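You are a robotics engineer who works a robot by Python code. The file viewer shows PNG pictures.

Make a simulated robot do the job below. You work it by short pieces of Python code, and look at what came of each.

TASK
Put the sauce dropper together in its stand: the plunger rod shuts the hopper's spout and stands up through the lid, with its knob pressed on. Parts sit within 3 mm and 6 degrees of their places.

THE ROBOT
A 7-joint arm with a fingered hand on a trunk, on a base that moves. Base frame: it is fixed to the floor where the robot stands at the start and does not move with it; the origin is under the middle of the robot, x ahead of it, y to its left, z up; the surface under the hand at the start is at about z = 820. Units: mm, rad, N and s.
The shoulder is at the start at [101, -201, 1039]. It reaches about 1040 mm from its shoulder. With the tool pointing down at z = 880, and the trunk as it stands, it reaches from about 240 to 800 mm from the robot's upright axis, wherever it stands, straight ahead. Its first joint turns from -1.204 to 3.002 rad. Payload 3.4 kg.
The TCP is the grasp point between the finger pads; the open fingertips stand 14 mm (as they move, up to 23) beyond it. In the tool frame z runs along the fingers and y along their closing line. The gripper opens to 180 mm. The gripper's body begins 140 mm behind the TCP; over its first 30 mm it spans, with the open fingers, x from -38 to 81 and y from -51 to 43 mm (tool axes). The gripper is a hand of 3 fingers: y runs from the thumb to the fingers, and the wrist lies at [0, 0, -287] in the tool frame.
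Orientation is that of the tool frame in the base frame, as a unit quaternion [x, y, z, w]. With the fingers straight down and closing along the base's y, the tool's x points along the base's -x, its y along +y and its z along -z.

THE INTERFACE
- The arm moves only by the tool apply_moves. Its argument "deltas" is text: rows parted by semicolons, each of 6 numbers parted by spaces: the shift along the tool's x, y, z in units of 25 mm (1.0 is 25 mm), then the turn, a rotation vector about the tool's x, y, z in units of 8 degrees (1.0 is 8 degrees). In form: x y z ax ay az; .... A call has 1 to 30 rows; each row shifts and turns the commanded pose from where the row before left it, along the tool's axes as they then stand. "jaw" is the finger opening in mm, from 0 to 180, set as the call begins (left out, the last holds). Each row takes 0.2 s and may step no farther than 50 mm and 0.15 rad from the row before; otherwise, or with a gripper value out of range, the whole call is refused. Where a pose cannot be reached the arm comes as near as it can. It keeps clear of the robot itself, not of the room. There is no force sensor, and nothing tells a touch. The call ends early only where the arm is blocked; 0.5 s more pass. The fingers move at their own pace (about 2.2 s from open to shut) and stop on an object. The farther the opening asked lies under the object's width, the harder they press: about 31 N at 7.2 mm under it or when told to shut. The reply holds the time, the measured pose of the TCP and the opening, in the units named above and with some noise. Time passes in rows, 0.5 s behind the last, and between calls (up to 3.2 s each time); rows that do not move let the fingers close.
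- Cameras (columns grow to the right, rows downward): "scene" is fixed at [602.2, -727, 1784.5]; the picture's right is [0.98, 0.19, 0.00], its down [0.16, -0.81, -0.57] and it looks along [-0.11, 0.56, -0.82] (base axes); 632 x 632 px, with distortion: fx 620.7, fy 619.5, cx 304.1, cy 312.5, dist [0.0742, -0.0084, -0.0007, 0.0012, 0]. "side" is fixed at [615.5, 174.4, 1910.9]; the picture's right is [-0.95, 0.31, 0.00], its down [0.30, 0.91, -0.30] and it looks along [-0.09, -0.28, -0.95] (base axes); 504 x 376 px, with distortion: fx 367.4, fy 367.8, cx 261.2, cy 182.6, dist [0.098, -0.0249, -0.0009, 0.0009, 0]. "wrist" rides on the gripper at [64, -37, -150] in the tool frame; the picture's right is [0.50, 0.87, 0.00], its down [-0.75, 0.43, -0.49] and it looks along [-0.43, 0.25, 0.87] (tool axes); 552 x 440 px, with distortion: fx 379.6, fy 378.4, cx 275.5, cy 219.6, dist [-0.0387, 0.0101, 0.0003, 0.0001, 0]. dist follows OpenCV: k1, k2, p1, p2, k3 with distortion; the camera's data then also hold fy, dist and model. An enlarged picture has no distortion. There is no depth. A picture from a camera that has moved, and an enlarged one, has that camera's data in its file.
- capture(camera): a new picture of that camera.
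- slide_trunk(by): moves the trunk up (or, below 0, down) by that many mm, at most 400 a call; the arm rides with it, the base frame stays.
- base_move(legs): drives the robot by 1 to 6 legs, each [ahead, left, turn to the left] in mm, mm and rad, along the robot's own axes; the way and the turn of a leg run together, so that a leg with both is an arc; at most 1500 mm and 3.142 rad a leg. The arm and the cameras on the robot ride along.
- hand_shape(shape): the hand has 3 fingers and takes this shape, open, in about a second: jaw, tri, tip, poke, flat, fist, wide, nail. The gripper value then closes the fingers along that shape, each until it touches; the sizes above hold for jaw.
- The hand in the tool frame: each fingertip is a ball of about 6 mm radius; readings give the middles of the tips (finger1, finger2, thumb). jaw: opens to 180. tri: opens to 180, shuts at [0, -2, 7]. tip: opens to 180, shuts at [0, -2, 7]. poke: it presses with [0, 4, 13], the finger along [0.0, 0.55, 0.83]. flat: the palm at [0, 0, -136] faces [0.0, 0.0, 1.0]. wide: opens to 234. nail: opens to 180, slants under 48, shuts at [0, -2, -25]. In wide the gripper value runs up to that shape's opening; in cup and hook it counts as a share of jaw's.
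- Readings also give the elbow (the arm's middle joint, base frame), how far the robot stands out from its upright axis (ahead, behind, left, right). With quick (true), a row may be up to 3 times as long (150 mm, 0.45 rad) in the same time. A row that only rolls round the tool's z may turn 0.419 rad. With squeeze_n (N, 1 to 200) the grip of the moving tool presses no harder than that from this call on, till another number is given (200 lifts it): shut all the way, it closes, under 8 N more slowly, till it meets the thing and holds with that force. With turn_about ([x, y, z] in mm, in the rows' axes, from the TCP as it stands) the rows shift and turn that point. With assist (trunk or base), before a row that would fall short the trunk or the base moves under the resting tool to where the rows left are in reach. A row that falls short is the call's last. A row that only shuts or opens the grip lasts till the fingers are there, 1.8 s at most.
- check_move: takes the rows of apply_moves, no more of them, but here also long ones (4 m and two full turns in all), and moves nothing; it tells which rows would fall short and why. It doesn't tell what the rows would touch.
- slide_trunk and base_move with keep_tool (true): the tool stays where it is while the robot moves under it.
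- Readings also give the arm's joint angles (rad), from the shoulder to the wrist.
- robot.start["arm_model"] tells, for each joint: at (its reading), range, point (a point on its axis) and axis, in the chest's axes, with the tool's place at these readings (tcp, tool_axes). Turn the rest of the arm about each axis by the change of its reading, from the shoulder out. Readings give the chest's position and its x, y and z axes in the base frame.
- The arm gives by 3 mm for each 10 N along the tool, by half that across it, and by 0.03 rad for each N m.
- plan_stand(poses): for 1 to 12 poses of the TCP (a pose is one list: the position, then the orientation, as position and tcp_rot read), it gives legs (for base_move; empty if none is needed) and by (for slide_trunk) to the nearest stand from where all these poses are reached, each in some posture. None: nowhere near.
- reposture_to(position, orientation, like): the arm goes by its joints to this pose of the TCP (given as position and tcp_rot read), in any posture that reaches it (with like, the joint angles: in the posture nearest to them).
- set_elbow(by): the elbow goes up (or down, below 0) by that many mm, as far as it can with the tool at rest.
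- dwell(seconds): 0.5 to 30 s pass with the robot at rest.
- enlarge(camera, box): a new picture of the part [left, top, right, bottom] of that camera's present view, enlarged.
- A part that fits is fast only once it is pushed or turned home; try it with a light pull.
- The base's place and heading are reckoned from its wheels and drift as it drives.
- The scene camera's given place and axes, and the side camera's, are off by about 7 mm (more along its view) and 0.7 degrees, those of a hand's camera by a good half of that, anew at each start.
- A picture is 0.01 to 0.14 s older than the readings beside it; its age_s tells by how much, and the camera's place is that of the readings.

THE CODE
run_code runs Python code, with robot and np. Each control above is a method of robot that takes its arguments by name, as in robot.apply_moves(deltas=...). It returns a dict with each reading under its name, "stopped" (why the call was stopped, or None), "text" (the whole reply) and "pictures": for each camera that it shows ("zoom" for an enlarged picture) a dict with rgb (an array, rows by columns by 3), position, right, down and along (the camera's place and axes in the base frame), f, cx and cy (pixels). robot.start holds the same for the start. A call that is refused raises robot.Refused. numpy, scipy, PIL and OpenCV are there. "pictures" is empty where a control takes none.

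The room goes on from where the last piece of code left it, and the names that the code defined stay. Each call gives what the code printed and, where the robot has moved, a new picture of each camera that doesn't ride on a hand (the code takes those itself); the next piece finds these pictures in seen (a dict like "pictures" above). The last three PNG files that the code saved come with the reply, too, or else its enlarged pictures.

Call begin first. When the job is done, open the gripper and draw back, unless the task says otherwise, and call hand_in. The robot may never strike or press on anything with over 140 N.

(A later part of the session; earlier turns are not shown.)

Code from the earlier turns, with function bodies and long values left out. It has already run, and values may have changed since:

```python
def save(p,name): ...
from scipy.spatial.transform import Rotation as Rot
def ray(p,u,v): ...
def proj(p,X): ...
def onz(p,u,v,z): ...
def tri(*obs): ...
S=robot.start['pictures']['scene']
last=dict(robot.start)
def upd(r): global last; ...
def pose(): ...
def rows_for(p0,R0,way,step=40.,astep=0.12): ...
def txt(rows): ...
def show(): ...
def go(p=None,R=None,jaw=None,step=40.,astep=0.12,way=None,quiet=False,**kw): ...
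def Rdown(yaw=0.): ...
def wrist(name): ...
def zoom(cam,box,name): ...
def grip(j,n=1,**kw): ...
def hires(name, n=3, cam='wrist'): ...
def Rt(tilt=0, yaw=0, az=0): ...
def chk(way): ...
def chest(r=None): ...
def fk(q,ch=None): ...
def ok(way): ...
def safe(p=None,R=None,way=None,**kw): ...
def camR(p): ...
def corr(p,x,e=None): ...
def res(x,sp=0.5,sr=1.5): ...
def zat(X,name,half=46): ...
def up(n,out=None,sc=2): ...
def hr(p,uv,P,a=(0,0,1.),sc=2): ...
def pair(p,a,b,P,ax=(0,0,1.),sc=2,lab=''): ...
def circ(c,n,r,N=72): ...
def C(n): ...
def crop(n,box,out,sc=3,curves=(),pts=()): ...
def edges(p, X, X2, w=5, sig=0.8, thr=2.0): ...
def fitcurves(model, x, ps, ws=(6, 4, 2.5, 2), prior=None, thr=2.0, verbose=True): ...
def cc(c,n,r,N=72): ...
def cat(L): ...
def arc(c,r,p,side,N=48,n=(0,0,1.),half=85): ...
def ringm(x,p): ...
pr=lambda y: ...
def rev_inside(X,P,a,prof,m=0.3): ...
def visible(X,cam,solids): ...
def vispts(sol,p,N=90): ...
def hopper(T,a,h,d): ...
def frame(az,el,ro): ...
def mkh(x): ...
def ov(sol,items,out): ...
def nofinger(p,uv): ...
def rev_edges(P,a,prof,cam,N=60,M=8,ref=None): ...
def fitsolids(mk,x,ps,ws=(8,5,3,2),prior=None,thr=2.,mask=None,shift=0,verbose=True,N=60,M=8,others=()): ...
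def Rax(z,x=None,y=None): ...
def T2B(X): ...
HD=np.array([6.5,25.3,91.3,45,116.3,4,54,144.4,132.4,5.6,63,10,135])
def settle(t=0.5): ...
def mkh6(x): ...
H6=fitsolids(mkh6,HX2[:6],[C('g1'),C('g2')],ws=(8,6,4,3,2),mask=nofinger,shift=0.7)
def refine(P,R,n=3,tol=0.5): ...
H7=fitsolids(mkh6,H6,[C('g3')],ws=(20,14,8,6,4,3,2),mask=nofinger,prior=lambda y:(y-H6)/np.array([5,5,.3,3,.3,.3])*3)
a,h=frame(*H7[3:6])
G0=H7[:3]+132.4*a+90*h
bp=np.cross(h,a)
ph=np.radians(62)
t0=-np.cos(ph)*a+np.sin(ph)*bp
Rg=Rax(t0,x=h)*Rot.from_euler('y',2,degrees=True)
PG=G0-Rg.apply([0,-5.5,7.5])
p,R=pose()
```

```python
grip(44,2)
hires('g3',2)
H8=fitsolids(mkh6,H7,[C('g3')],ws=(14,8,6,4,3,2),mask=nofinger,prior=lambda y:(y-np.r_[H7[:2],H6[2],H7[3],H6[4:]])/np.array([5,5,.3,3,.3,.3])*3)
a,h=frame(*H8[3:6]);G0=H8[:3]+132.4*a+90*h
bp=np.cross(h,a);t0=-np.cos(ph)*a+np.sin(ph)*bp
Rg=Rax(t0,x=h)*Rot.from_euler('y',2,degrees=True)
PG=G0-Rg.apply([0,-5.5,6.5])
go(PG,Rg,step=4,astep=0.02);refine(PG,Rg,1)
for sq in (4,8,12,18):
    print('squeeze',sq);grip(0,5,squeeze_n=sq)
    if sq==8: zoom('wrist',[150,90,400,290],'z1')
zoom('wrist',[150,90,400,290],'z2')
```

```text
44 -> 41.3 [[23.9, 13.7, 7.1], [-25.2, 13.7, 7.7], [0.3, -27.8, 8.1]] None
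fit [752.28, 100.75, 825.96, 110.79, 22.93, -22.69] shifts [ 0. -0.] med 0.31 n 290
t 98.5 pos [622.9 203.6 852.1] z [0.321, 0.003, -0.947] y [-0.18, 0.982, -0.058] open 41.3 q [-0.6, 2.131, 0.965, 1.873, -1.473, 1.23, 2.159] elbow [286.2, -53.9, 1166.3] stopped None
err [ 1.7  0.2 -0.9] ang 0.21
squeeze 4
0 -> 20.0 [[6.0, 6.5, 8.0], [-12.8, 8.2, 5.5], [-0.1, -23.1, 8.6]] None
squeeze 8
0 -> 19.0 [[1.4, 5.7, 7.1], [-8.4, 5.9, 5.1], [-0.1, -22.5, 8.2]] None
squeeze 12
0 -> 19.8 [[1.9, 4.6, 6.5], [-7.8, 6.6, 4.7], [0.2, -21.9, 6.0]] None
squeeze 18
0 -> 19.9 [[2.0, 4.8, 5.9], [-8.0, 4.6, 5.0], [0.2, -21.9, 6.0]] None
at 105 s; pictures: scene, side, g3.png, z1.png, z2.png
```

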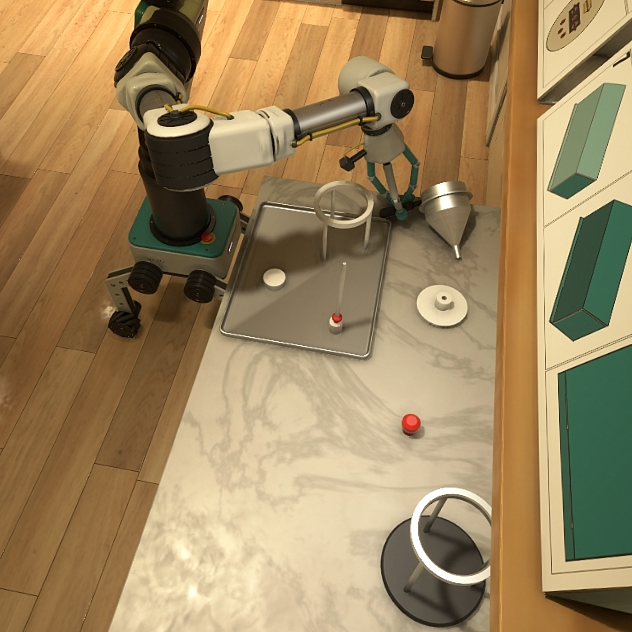

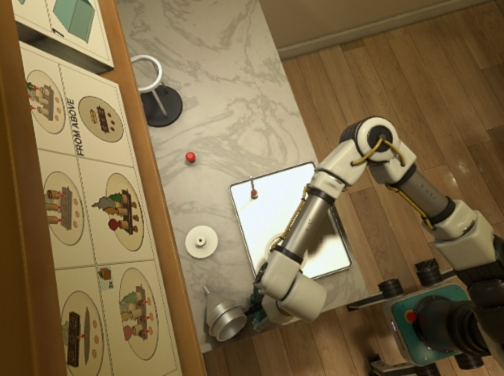

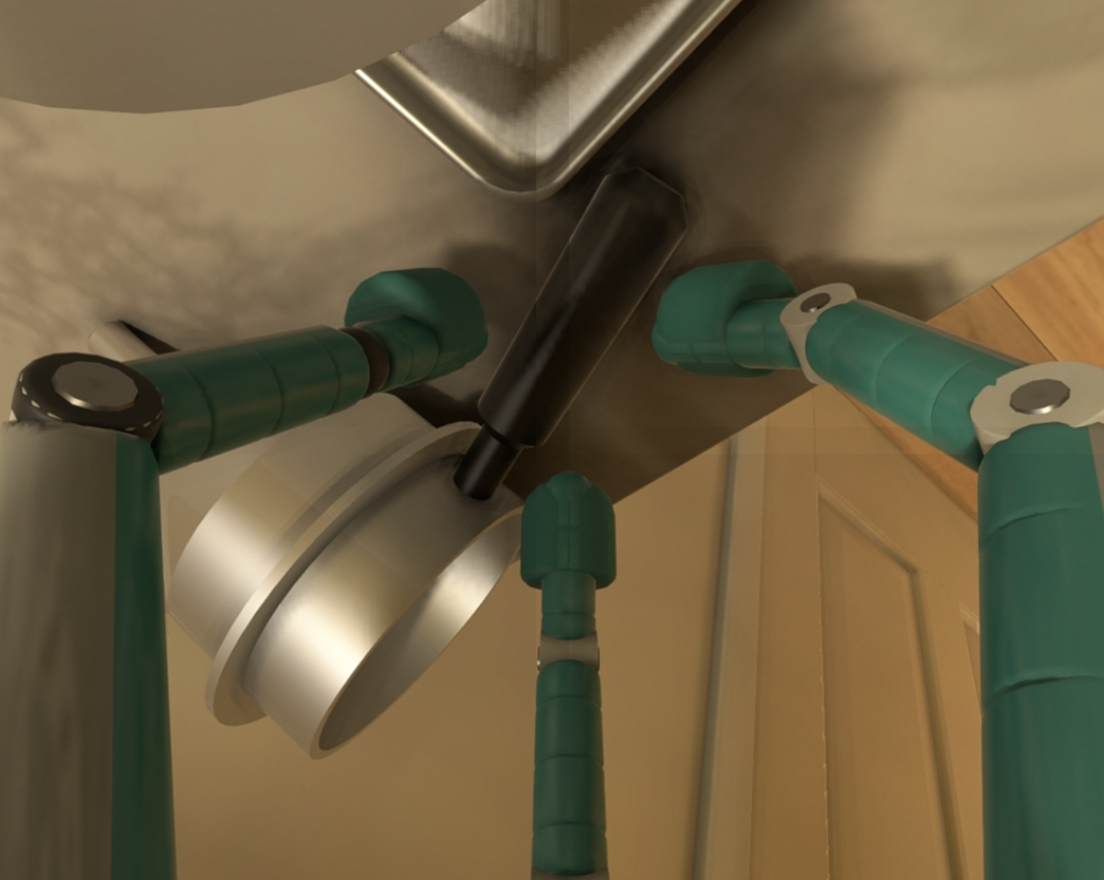

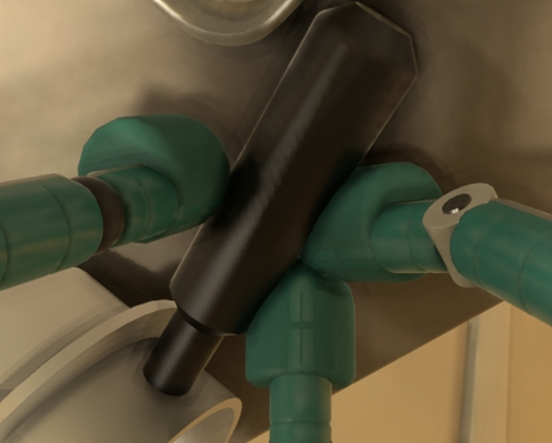

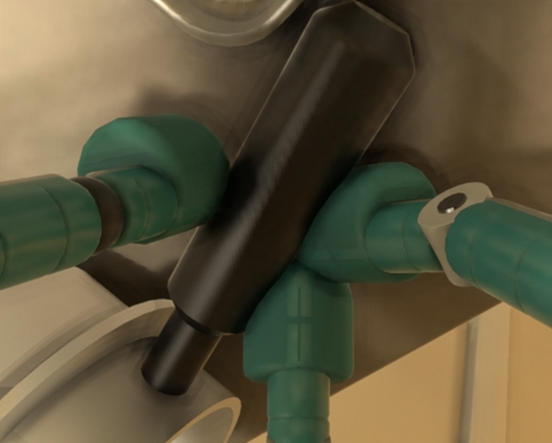

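```python
grip(44,3,squeeze_n=200)
p,R=pose();go(p-R.apply([0,0,60]),R,step=15)
safe([590,200,1100],R,jaw=150)
hires('g4',2)
Ru=Rt(60,30,0)
safe([600,150,1200],Ru);hires('u1',2)
```

```text
44 -> 46.0 [[23.5, 15.1, 6.7], [-24.7, 14.2, 6.5], [-0.3, -28.8, 7.1]] None
t 108.2 pos [605.2 202.6 907.8] z [0.328, 0.01, -0.945] y [-0.183, 0.982, -0.053] open 45.9 q [-0.52, 2.103, 1.016, 1.885, -1.408, 1.337, 2.14] elbow [269.3, -57.3, 1179.7] stopped None
t 109.7 pos [ 592.3  199.6 1102.8] z [0.324, 0.009, -0.946] y [-0.181, 0.982, -0.052] open 150.1 q [-0.305, 2.234, 1.129, 1.59, -1.176, 1.653, 1.984] elbow [253.0, -27.1, 1247.1] stopped None
t 111.6 pos [ 598.5  148.5 1196.7] z [0.868, 0.001, -0.497] y [-0.248, 0.867, -0.432] open 150.1 q [-0.077, 1.888, 1.21, 1.979, -1.604, 1.358, 1.759] elbow [162.1, -97.2, 1173.5] stopped None
at 112 s; pictures: scene, side, g4.png, u1.png
```

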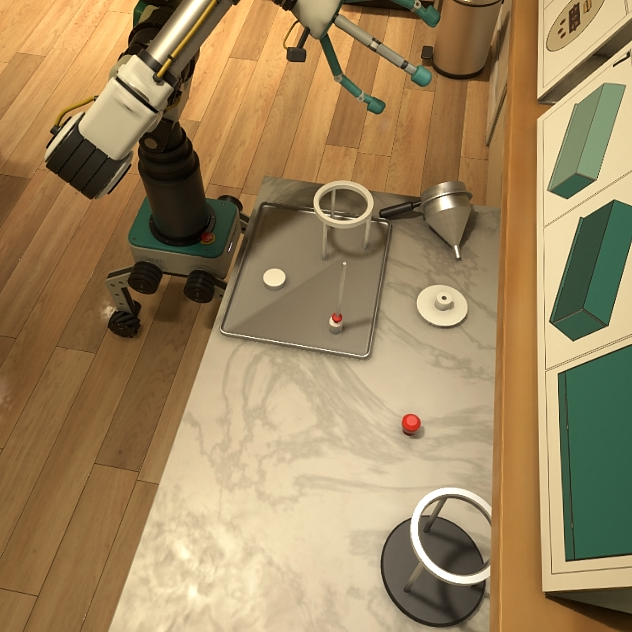

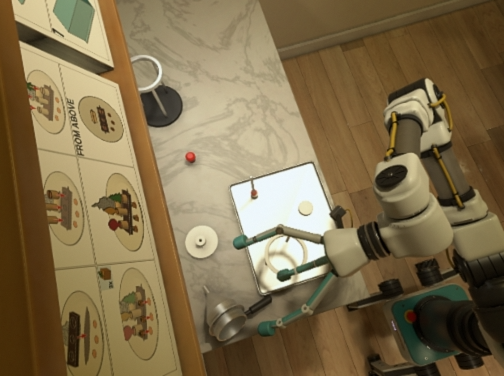

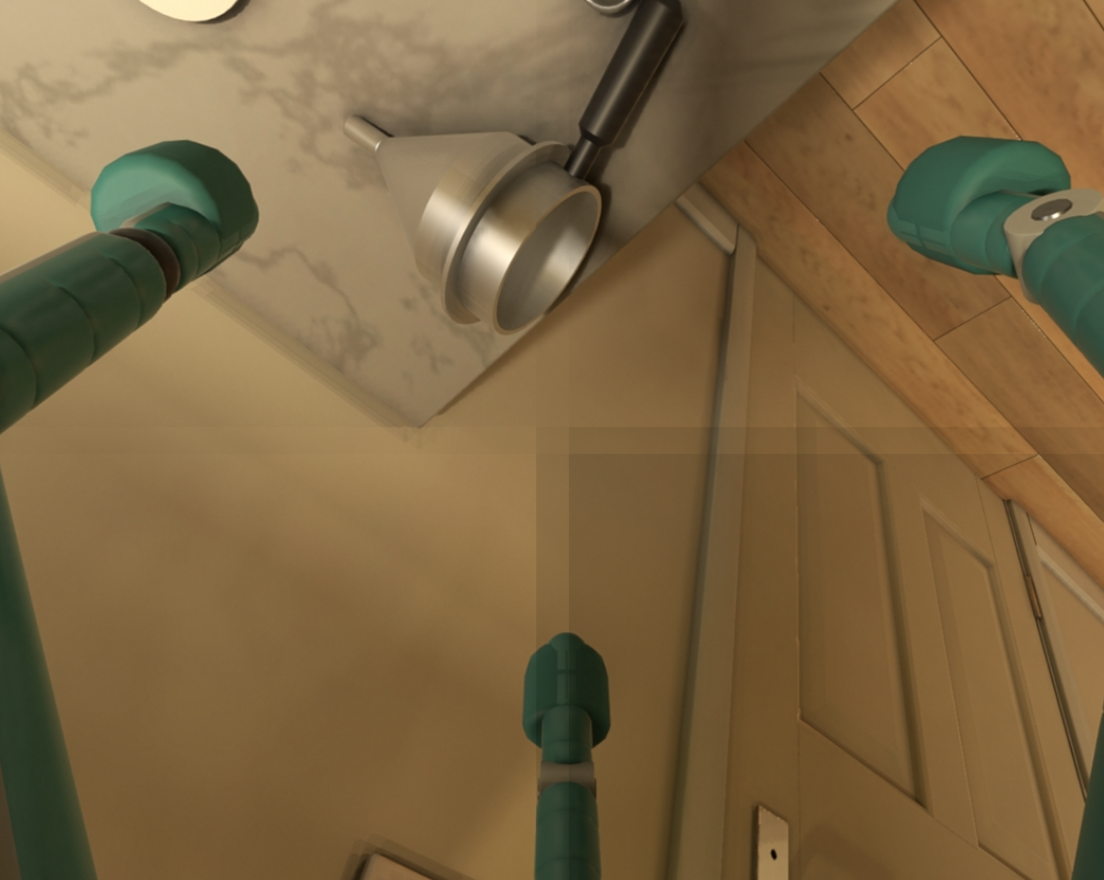

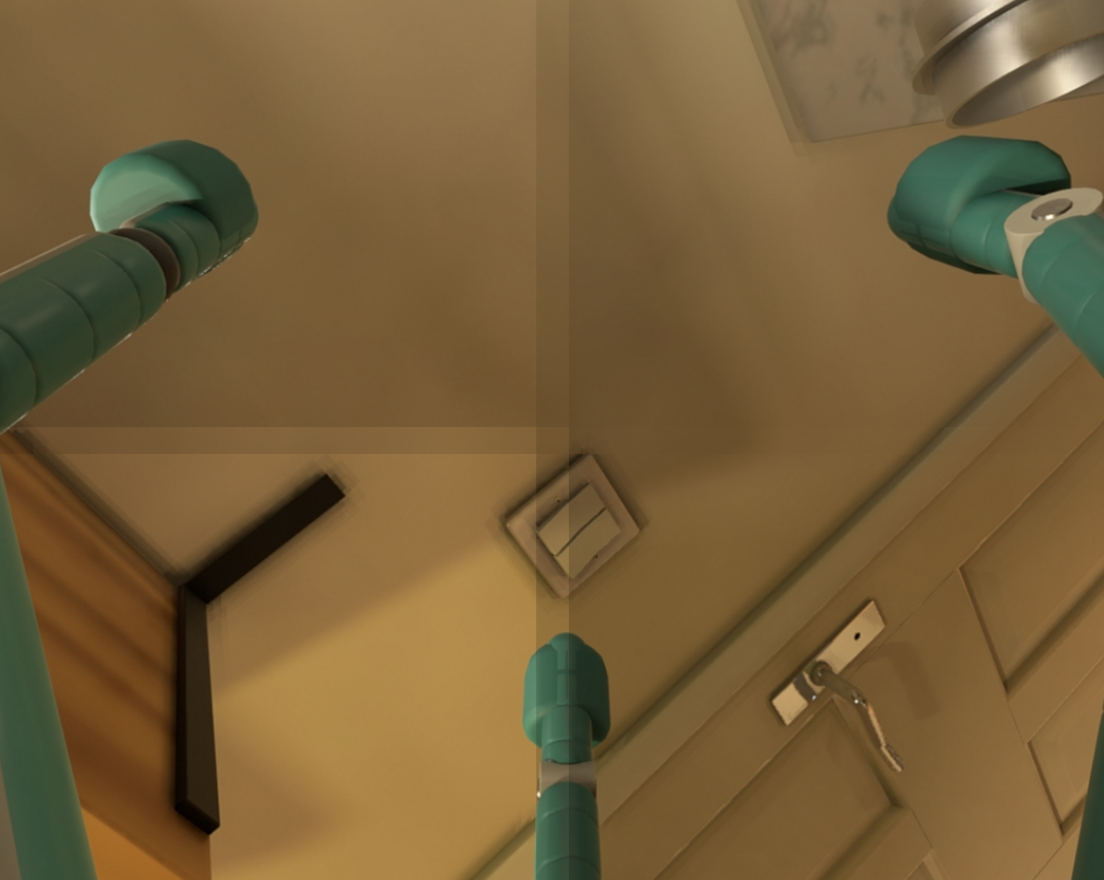

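```python
Ru=Rt(85,0,0)
safe([600,60,1200],Ru);hires('u1',2)
safe([600,60,1380],Rt(70,0,0));hires('u2',2)
```

```text
t 113.5 pos [ 598.5   63.5 1201.5] z [0.996, -0.001, -0.086] y [0.001, 1.0, -0.001] open 150.1 q [-0.065, 1.435, 1.185, 2.201, -1.95, 1.047, 2.152] elbow [99.1, -125.8, 1018.4] stopped None
t 115.1 pos [ 597.5   58.4 1380.6] z [0.937, 0.006, -0.348] y [-0.005, 1.0, 0.004] open 150.1 q [0.007, 1.969, 1.311, 1.517, -1.52, 1.384, 1.901] elbow [152.3, -84.2, 1205.2] stopped None
at 115 s; pictures: scene, side, u1.png, u2.png
```

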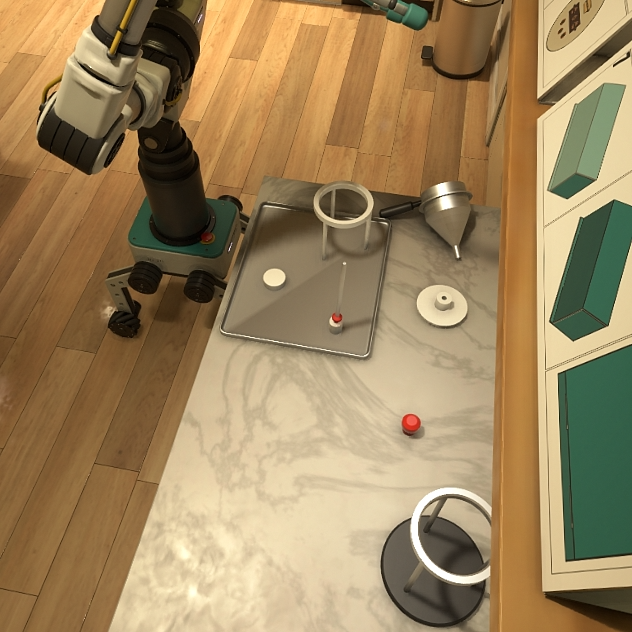

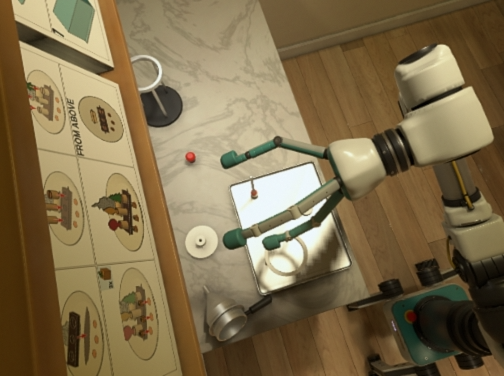

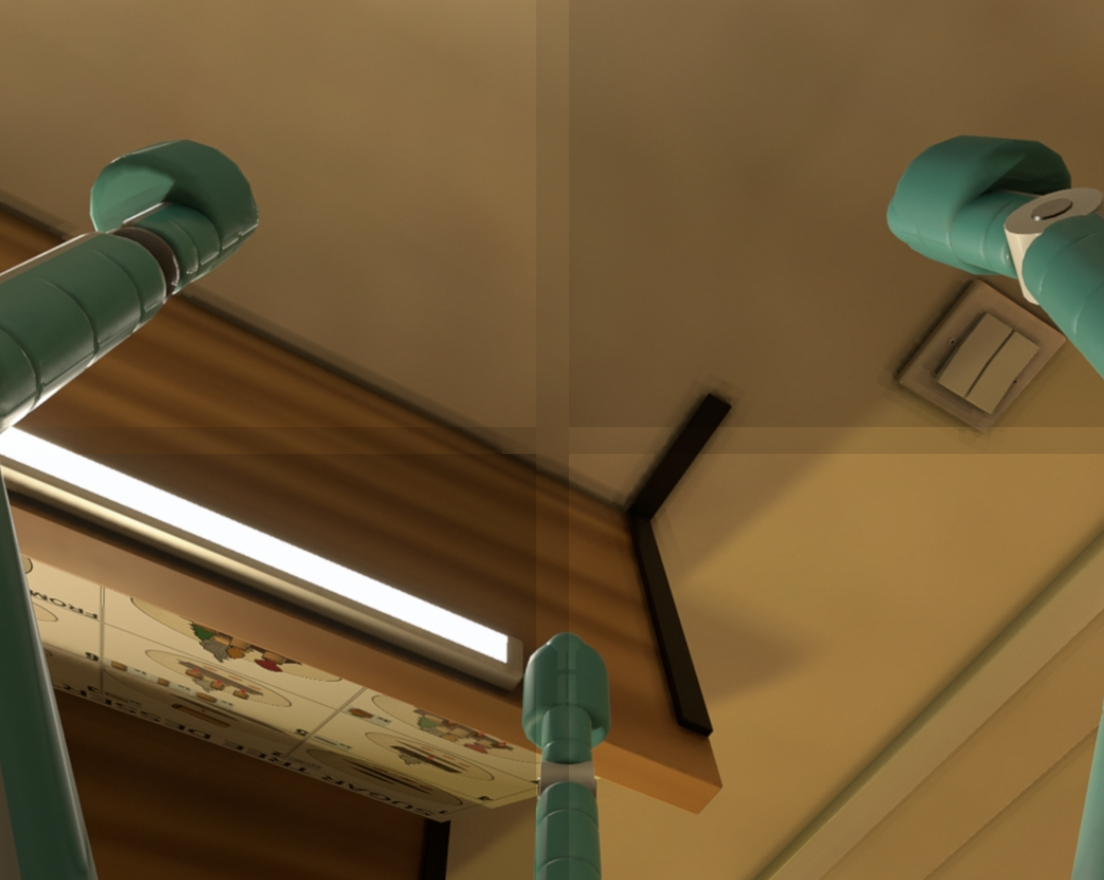

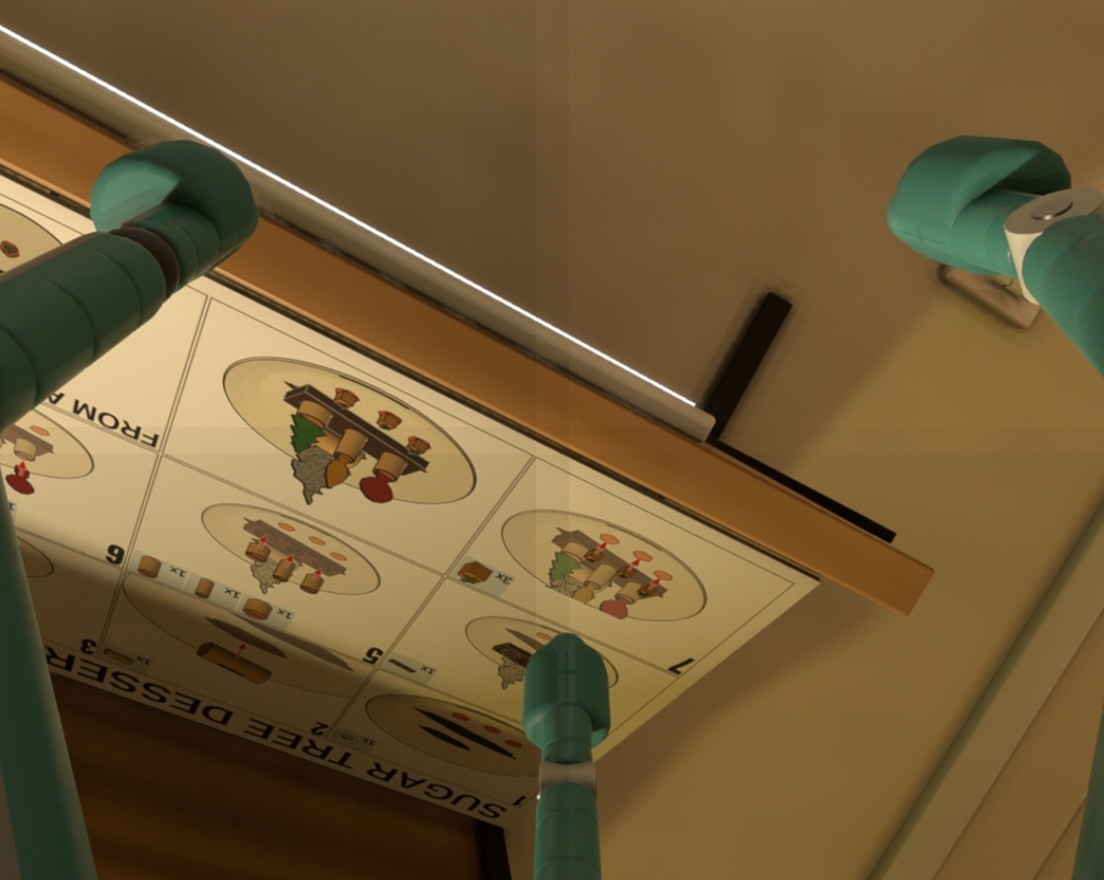

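```python
u1,u2=C('u1'),C('u2')
print('shelf low corner',tri((u1,722,786),(u2,934,571)));print('shelf top corner',tri((u1,697,812),(u2,907,614)))
print('strip low front end',tri((u1,521,677),(u2,716,418)));print('strip top front end',tri((u1,512,690),(u2,703,441)))
print('light',tri((u1,506,662),(u2,694,405)));print('bracket',tri((u1,730,406),(u2,791,303)))
H9=fitsolids(mkh6,H8,[C('g4')],ws=(10,8,6,4,3,2),mask=nofinger,prior=lambda y:(y-H8)/np.array([5,5,.2,3,.2,.2])*3)
def hgrasp(H,rel=7.,hc=133.2,beta=70.):
    az=np.radians(H[3]);a,h=frame(*H[3:6]);l=np.array([-np.sin(az),np.cos(az),0]);u=np.cross(a,l)
    d=l*np.cos(np.radians(beta))+u*np.sin(np.radians(beta));t=np.radians(rel)
    z=-(a*np.cos(t)+d*np.sin(t));R=Rax(z,x=d)*Rot.from_euler('z',-30,degrees=True)
    return H[:3]+hc*a-7*z,R
PH,RH=hgrasp(H9);print(PH,RH.as_matrix().round(2).tolist())
a,h=frame(*H9[3:6])
for r in (51,62):
    for az in (30,150,270):
        X=PH+RH.apply([r*np.cos(np.radians(az)),r*np.sin(np.radians(az)),7]);d=X-H9[:3];print(r,az,X,'h %.1f'%(d@a),'to handle %.1f'%np.linalg.norm(np.cross(d-132.4*a,h)))
print('wrist',PH+RH.apply([0,0,-287]))
L=lambda p,R:list(map(float,p))+list(map(float,R.as_quat()))
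r=robot.plan_stand(poses=[L(PH,RH),L(PH-RH.apply([0,0,120]),RH),L(PH+[0,0,150],RH),L([640,300,1150],Rt(35,30))]);print(r['text'])
```

```text
shelf low corner (array([ 709.5,  261.7, 1376.2]), [0.5767847439765549, 0.576784743976293])
shelf top corner (array([ 710.1,  261.6, 1397.8]), [0.5310899126318793, 0.531089912632147])
strip low front end (array([ 710.3,  140.8, 1363.3]), [0.5737223398609226, 0.5737223398609098])
strip top front end (array([ 712.1,  141.6, 1373.5]), [0.633153895938255, 0.6331538959383063])
light (array([ 715.4,  132.5, 1362.8]), [0.7353488986838287, 0.7353488986840179])
bracket (array([ 949.5,  254.5, 1260.1]), [0.7038544272101391, 0.7038544272099728])
fit [755.21, 101.35, 825.95, 111.69, 22.81, -22.7] shifts [ 0. -0.] med 0.28 n 319
[707.3 221.  881. ] [[0.34, -0.87, 0.36], [-0.38, -0.48, -0.79], [0.86, 0.13, -0.49]]
51 30 [702.7 186.6 919. ] h 127.0 to handle 50.9
51 150 [672.7 220.  843. ] h 136.3 to handle 23.5
51 270 [754.1 239.8 870.8] h 136.3 to handle 27.6
62 30 [701.1 180.4 928. ] h 125.6 to handle 61.8
62 150 [664.7 220.9 835.5] h 137.0 to handle 28.6
62 270 [763.7 245.  869.3] h 137.0 to handle 33.6
wrist [ 603.9  448.7 1021.8]
legs: []
by: 0.0
at 115 s; pictures: scene, side
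```

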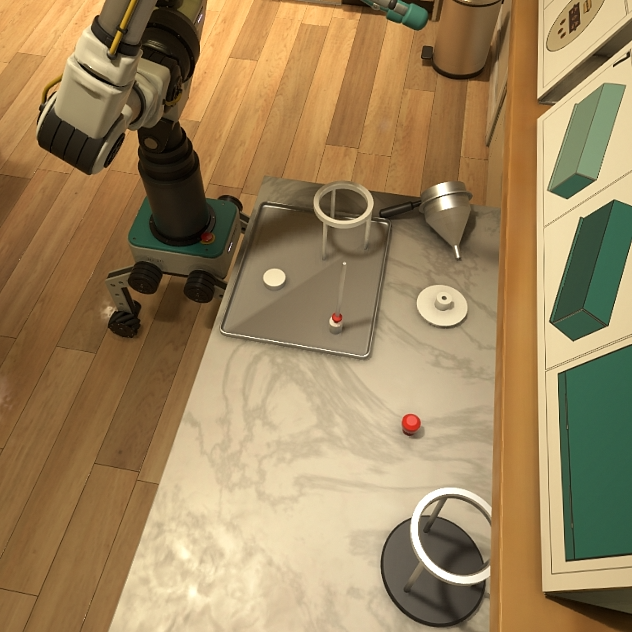

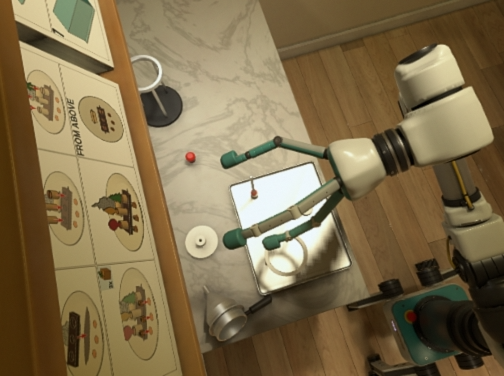

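```python
print(onz(S,150,5,0),onz(S,300,5,0))
safe([560,130,1150],Rt(20,0,0))
r=upd(robot.base_move(legs=[[0,320,0]]));settle(1);show();print(last['robot x, y, heading'])
pre=PH-RH.apply([0,0,130])
print(pre,np.degrees((pose()[1].inv()*RH).as_rotvec()))
print(ok([([620,380,1080],RH),(pre,RH),(PH,RH)]))
```

```text
[-776.9 2197.7    0. ] [ -25.2 2355.4    0. ]
t 117.2 pos [ 565.5  128.3 1148.5] z [0.348, -0.011, -0.937] y [0.008, 1.0, -0.009] open 150.1 q [-0.22, 2.136, 1.157, 1.52, -1.223, 1.801, 2.04] elbow [219.1, -52.1, 1233.8] stopped None
t 120.8 pos [ 563.8  448.2 1147.1] z [0.347, -0.011, -0.938] y [0.008, 1.0, -0.009] open 150.1 q [-0.218, 2.133, 1.154, 1.52, -1.227, 1.801, 2.035] elbow [219.1, 273.7, 1235.9] stopped None
[0.9, 788.9, -0.016]
[660.4 324.1 944.8] [  38.7   54.5 -121.9]
True
at 121 s; pictures: scene, side
```

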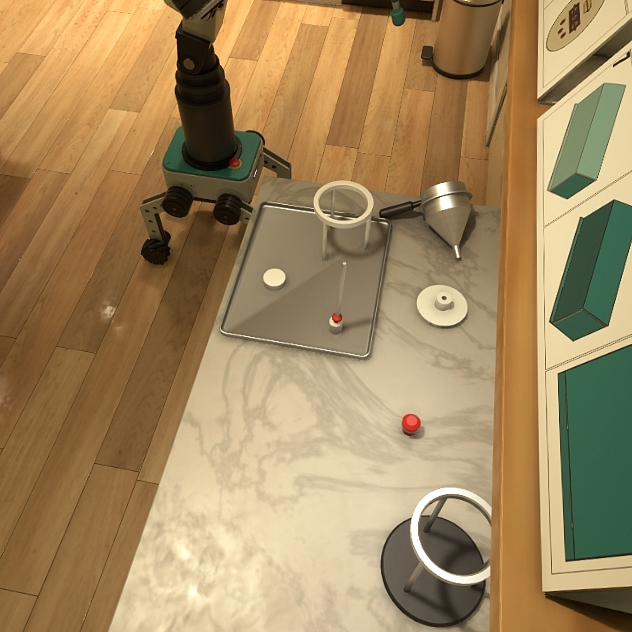

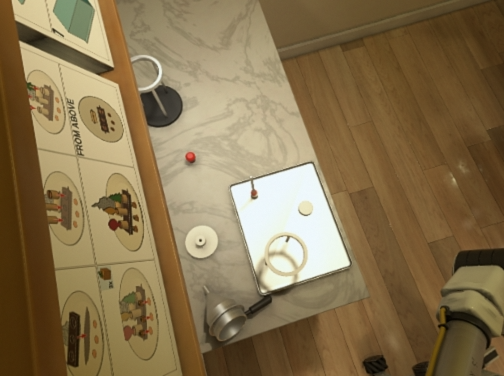

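```python
safe([620,380,1080],RH,jaw=130);settle();print(fk(last['joint angles'])[2])
hires('g5',2)
safe(pre,RH);settle();print(fk(last['joint angles'])[2])
hires('g6',2)
```

```text
t 125.6 pos [ 621.   385.6 1081.5] z [0.359, -0.795, -0.49] y [-0.87, -0.475, 0.134] open 129.2 q [-0.246, 2.477, 0.817, 1.826, -1.833, 1.819, 0.14] elbow [276.1, 365.1, 1304.0] stopped None
[[ 105.7  661.  1039.5]
 [ 104.8  586.1 1039.5]
 [ 149.4  514.5 1118.2]
 [ 279.9  365.3 1303.5]
 [ 378.1  430.5 1310.5]
 [ 516.9  620.3 1224. ]
 [ 536.8  576.4 1197.5]]
t 127.6 pos [663.1 320.8 945.7] z [0.361, -0.795, -0.488] y [-0.869, -0.477, 0.134] open 129.2 q [-0.466, 2.398, 0.698, 1.824, -2.042, 1.649, 0.276] elbow [318.8, 336.4, 1243.7] stopped None
[[ 103.6  659.7 1040.5]
 [ 102.7  584.8 1040.6]
 [ 159.2  506.1 1103.2]
 [ 318.8  337.  1243.1]
 [ 422.   389.9 1221.2]
 [ 557.2  554.6 1089.4]
 [ 577.1  510.7 1062.8]]
at 128 s; pictures: scene, side, g5.png, g6.png
```

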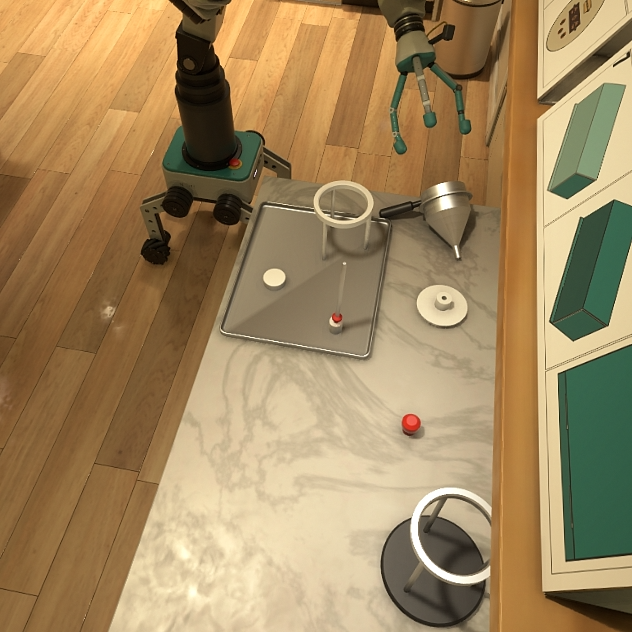

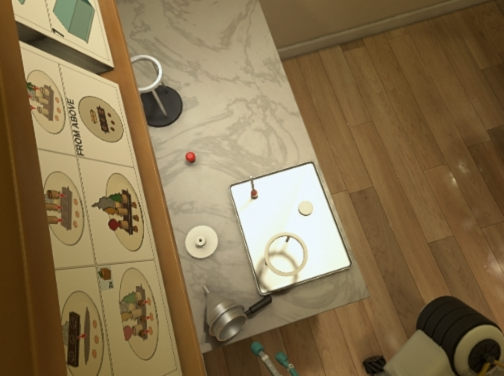

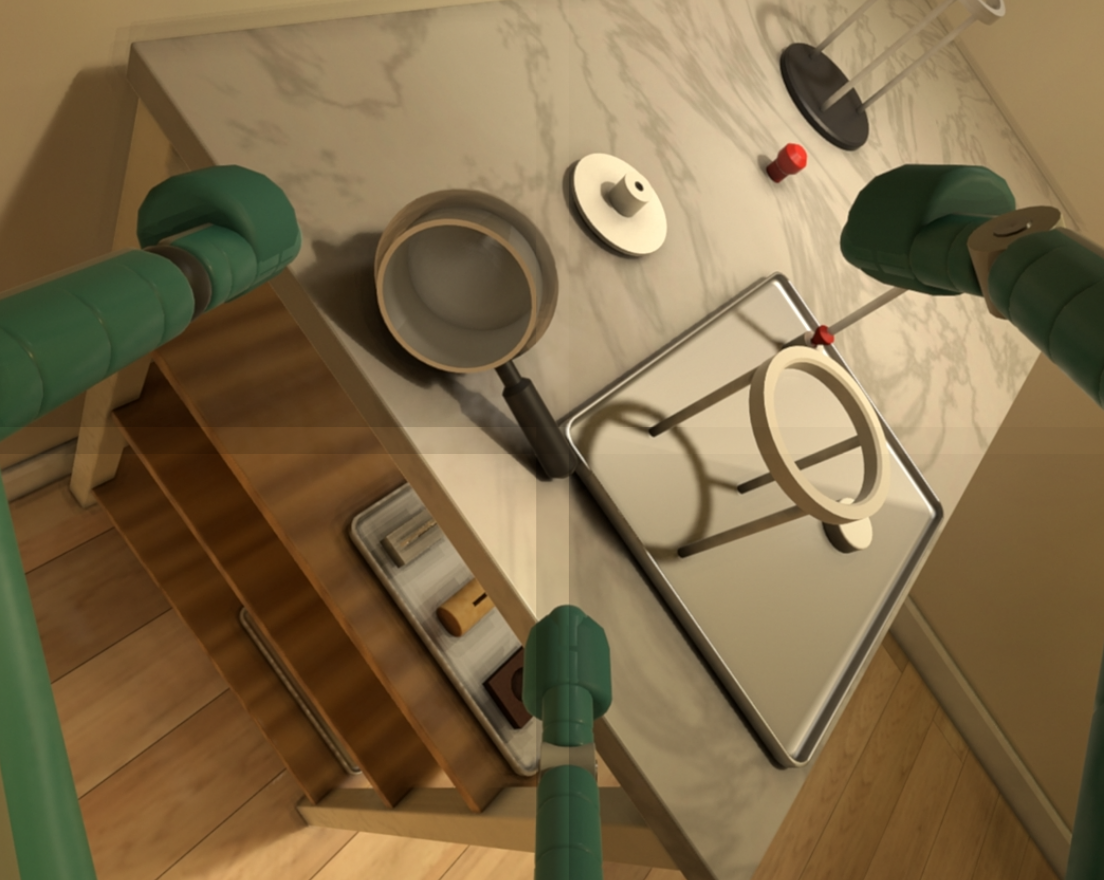

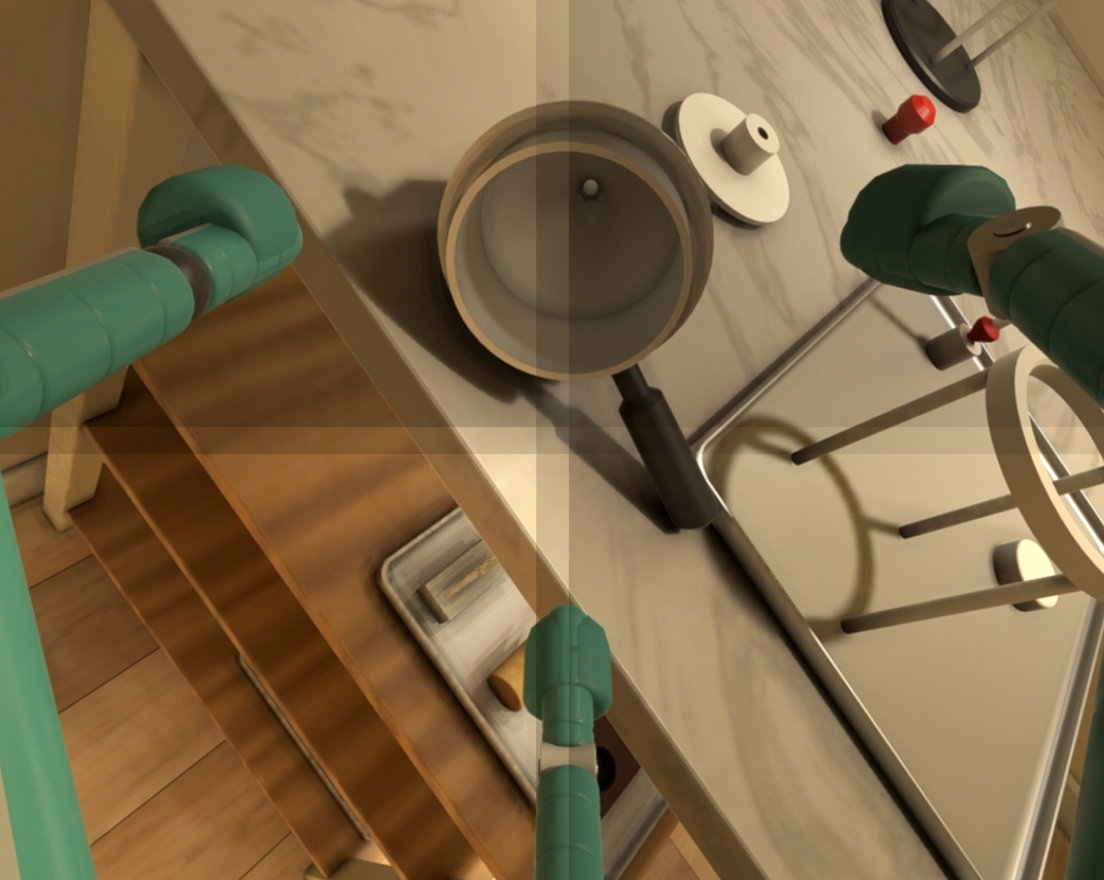

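```python
def mkh6(x):
    s=mkh(np.r_[x[:6],HD]);return s+[(s[0][0],s[0][1],[(HD[7],42.),(HD[7]+.01,0)])]
c5,c6=C('g5'),C('g6')
a,h=frame(*H9[3:6]);m=H9[:3]+144.4*a
X,e=tri((c5,457,296),(c6,571,262));print(m,X,e)
x0=H9.copy();x0[:2]+=(X-m)[:2]
HA=fitsolids(mkh6,x0,[c5,c6],ws=(12,8,6,4,3,2),mask=nofinger,shift=0.7,prior=lambda y:(y-x0)/np.array([5,5,2,2,.5,.5])*3)
ov(mkh6(HA),[('g5',[330,150,630,500],2),('g6',[400,70,760,560],2)],'o')
```

```text
[706.  225.  881.9] [702.9 233.9 893.2] [1.2821900776648576, 1.2821900776646824]
fit [753.71, 101.69, 825.94, 111.83, 22.85, -23.6] shifts [-0.7  3.6 -0.  -0. ] med 0.25 n 617
at 128 s; pictures: o.png
```

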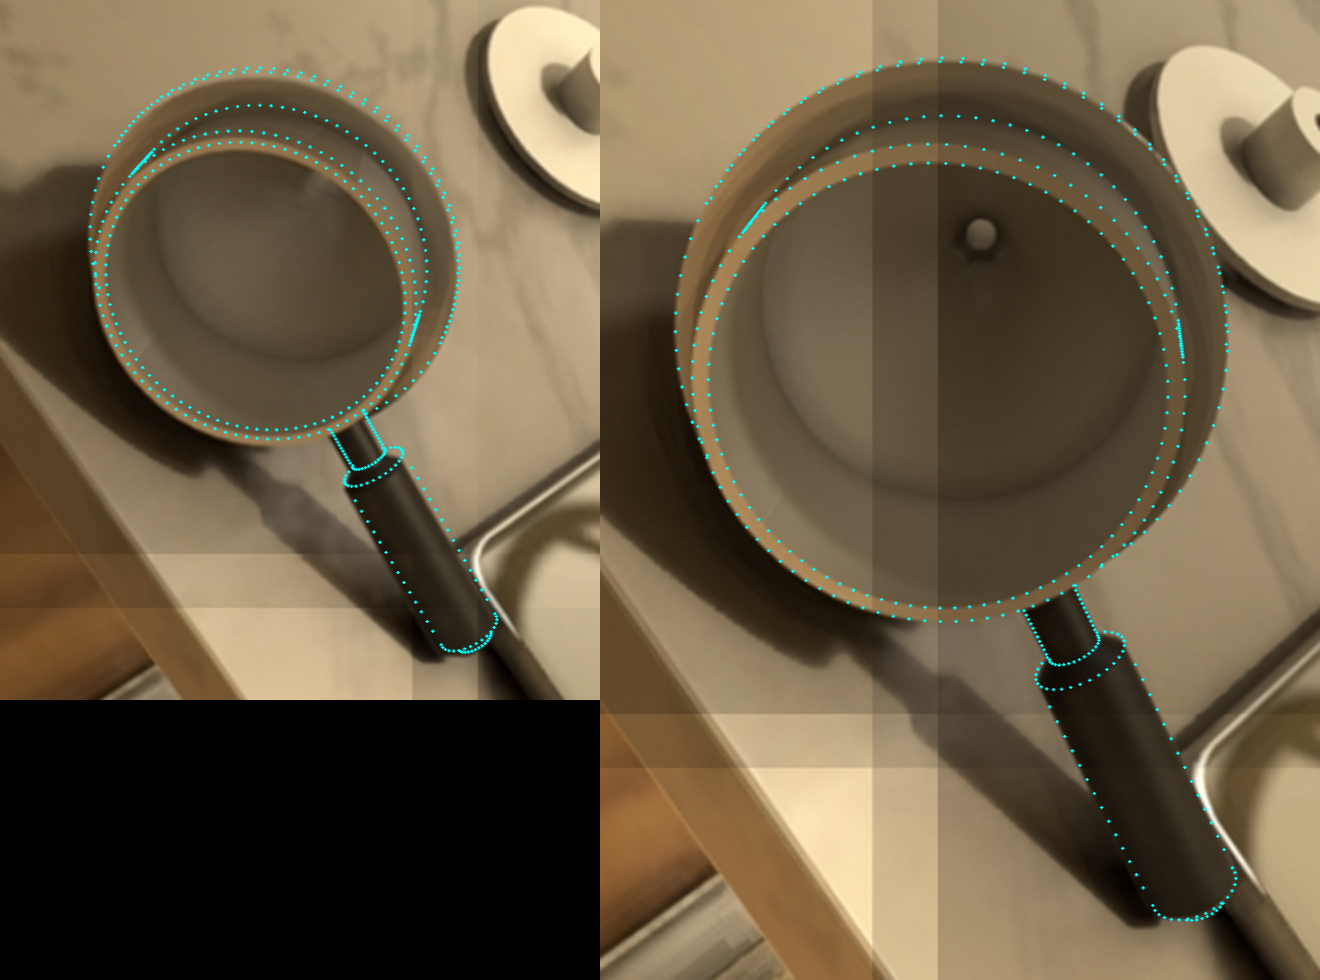

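```python
PH,RH=hgrasp(HA,beta=71)
pre=PH-RH.apply([0,0,40])
safe(pre,RH,jaw=106,step=20);refine(pre,RH,1)
hires('g7',2)
HB=fitsolids(mkh6,HA,[C('g7')],ws=(12,8,6,4,3,2),mask=nofinger,prior=lambda y:(y-HA)/np.array([5,5,3,1,.5,.5])*3)
ov(mkh6(HB),[('g7',[200,50,950,800],1)],'g7')
P2,R2=hgrasp(HB,beta=71);print(PH,P2,np.degrees((R2.inv()*RH).magnitude()))
zoom('scene',[370,130,490,250],'z1');crop('z1',None,'z1',1,[vispts(mkh6(HB),C('z1'))])
```

```text
t 129.7 pos [689.6 256.6 901.1] z [0.359, -0.792, -0.493] y [-0.864, -0.482, 0.144] open 106.9 q [-0.531, 2.337, 0.62, 1.719, -2.14, 1.501, 0.223] elbow [315.5, 316.8, 1217.0] stopped None
err [-0.6 -0.1 -0.5] ang 0.46
fit [751.09, 102.1, 824.1, 111.76, 23.07, -23.62] shifts [-0.  0.] med 0.25 n 286
[705.5 221.2 881.1] [703.1 221.5 879.8] 0.23375808966506942
at 131 s; pictures: scene, side, g7.png, z1.png
```

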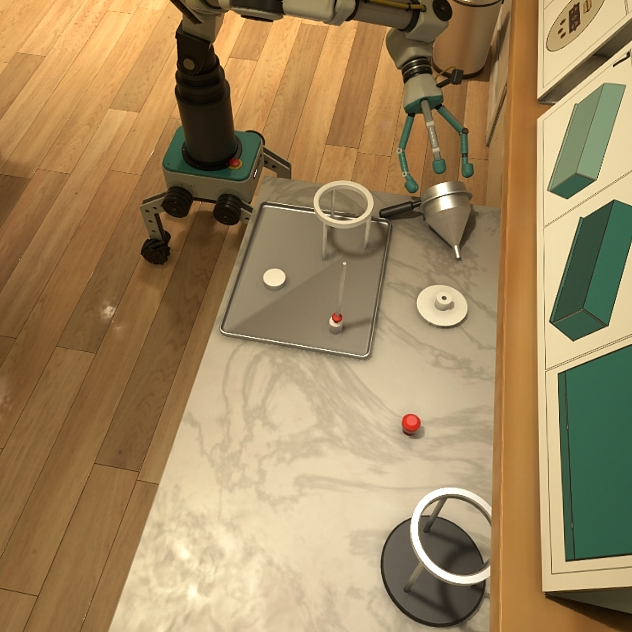

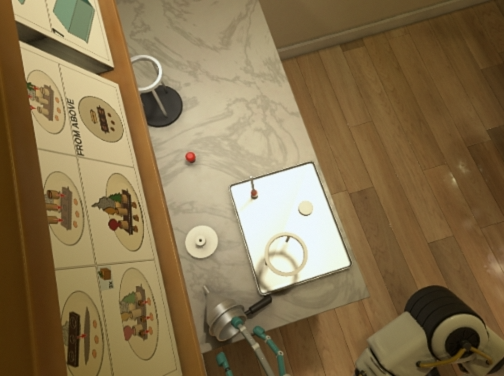

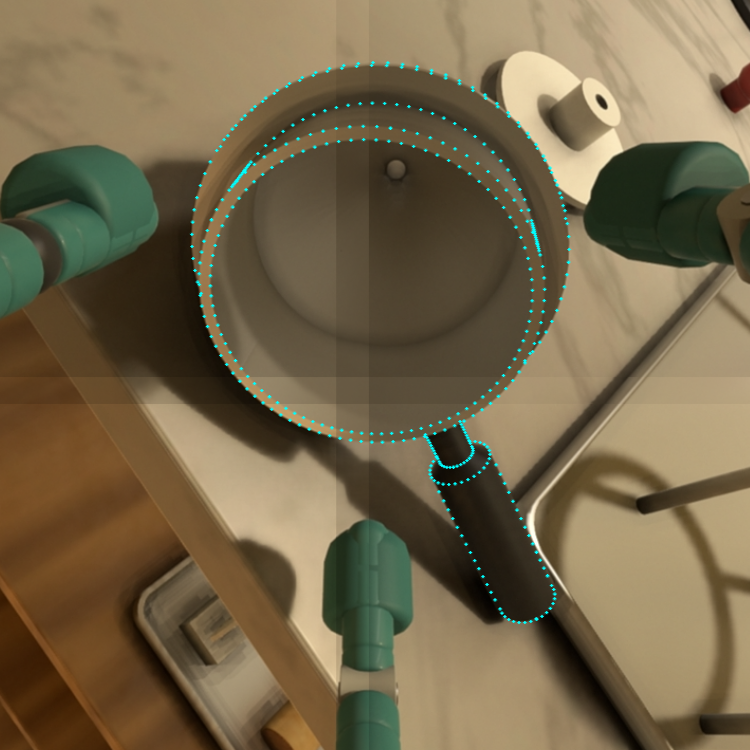

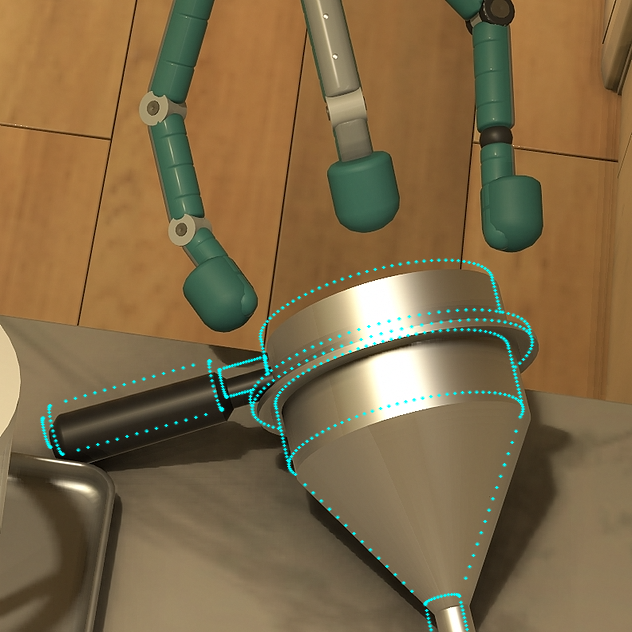

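```python
PH,RH=P2,R2
safe(PH-RH.apply([0,0,14]),RH,step=10);refine(PH-RH.apply([0,0,14]),RH,1)
go(PH,RH,step=4);refine(PH,RH,0)
hires('g8',2)
HC=fitsolids(mkh6,HB,[C('g8')],ws=(12,8,6,4,3,2),mask=nofinger,prior=lambda y:(y-HB)/np.array([5,5,3,1,.5,.5])*3)
def tiprep(H,p=None):
    a,h=frame(*H[3:6])
    for f in last['fingertips']:
        d=T2B(f)-H[:3];print('tip h %.1f r %.1f'%(d@a,np.linalg.norm(d-a*(d@a))))
tiprep(HC)
zoom('scene',[390,150,500,260],'z1');zoom('side',[185,275,285,350],'z2')
```

```text
t 132.5 pos [698.4 232.1 887.1] z [0.358, -0.792, -0.495] y [-0.864, -0.482, 0.145] open 106.9 q [-0.572, 2.304, 0.62, 1.67, -2.18, 1.457, 0.199] elbow [314.6, 309.3, 1205.4] stopped None
err [-0.8  0.5 -0.4] ang 0.56
t 135.3 pos [703.  221.1 879.8] z [0.352, -0.793, -0.498] y [-0.863, -0.48, 0.155] open 106.9 q [-0.588, 2.302, 0.613, 1.635, -2.182, 1.428, 0.176] elbow [317.7, 307.4, 1197.7] stopped None
err [-0.  -0.3 -0.1] ang 0.50
fit [752.47, 102.32, 825.53, 111.78, 23.08, -23.53] shifts [ 0. -0.] med 0.25 n 271
tip h 124.1 r 58.1
tip h 135.6 r 60.9
tip h 134.3 r 57.8
at 136 s; pictures: scene, side, g8.png, z1.png, z2.png
```

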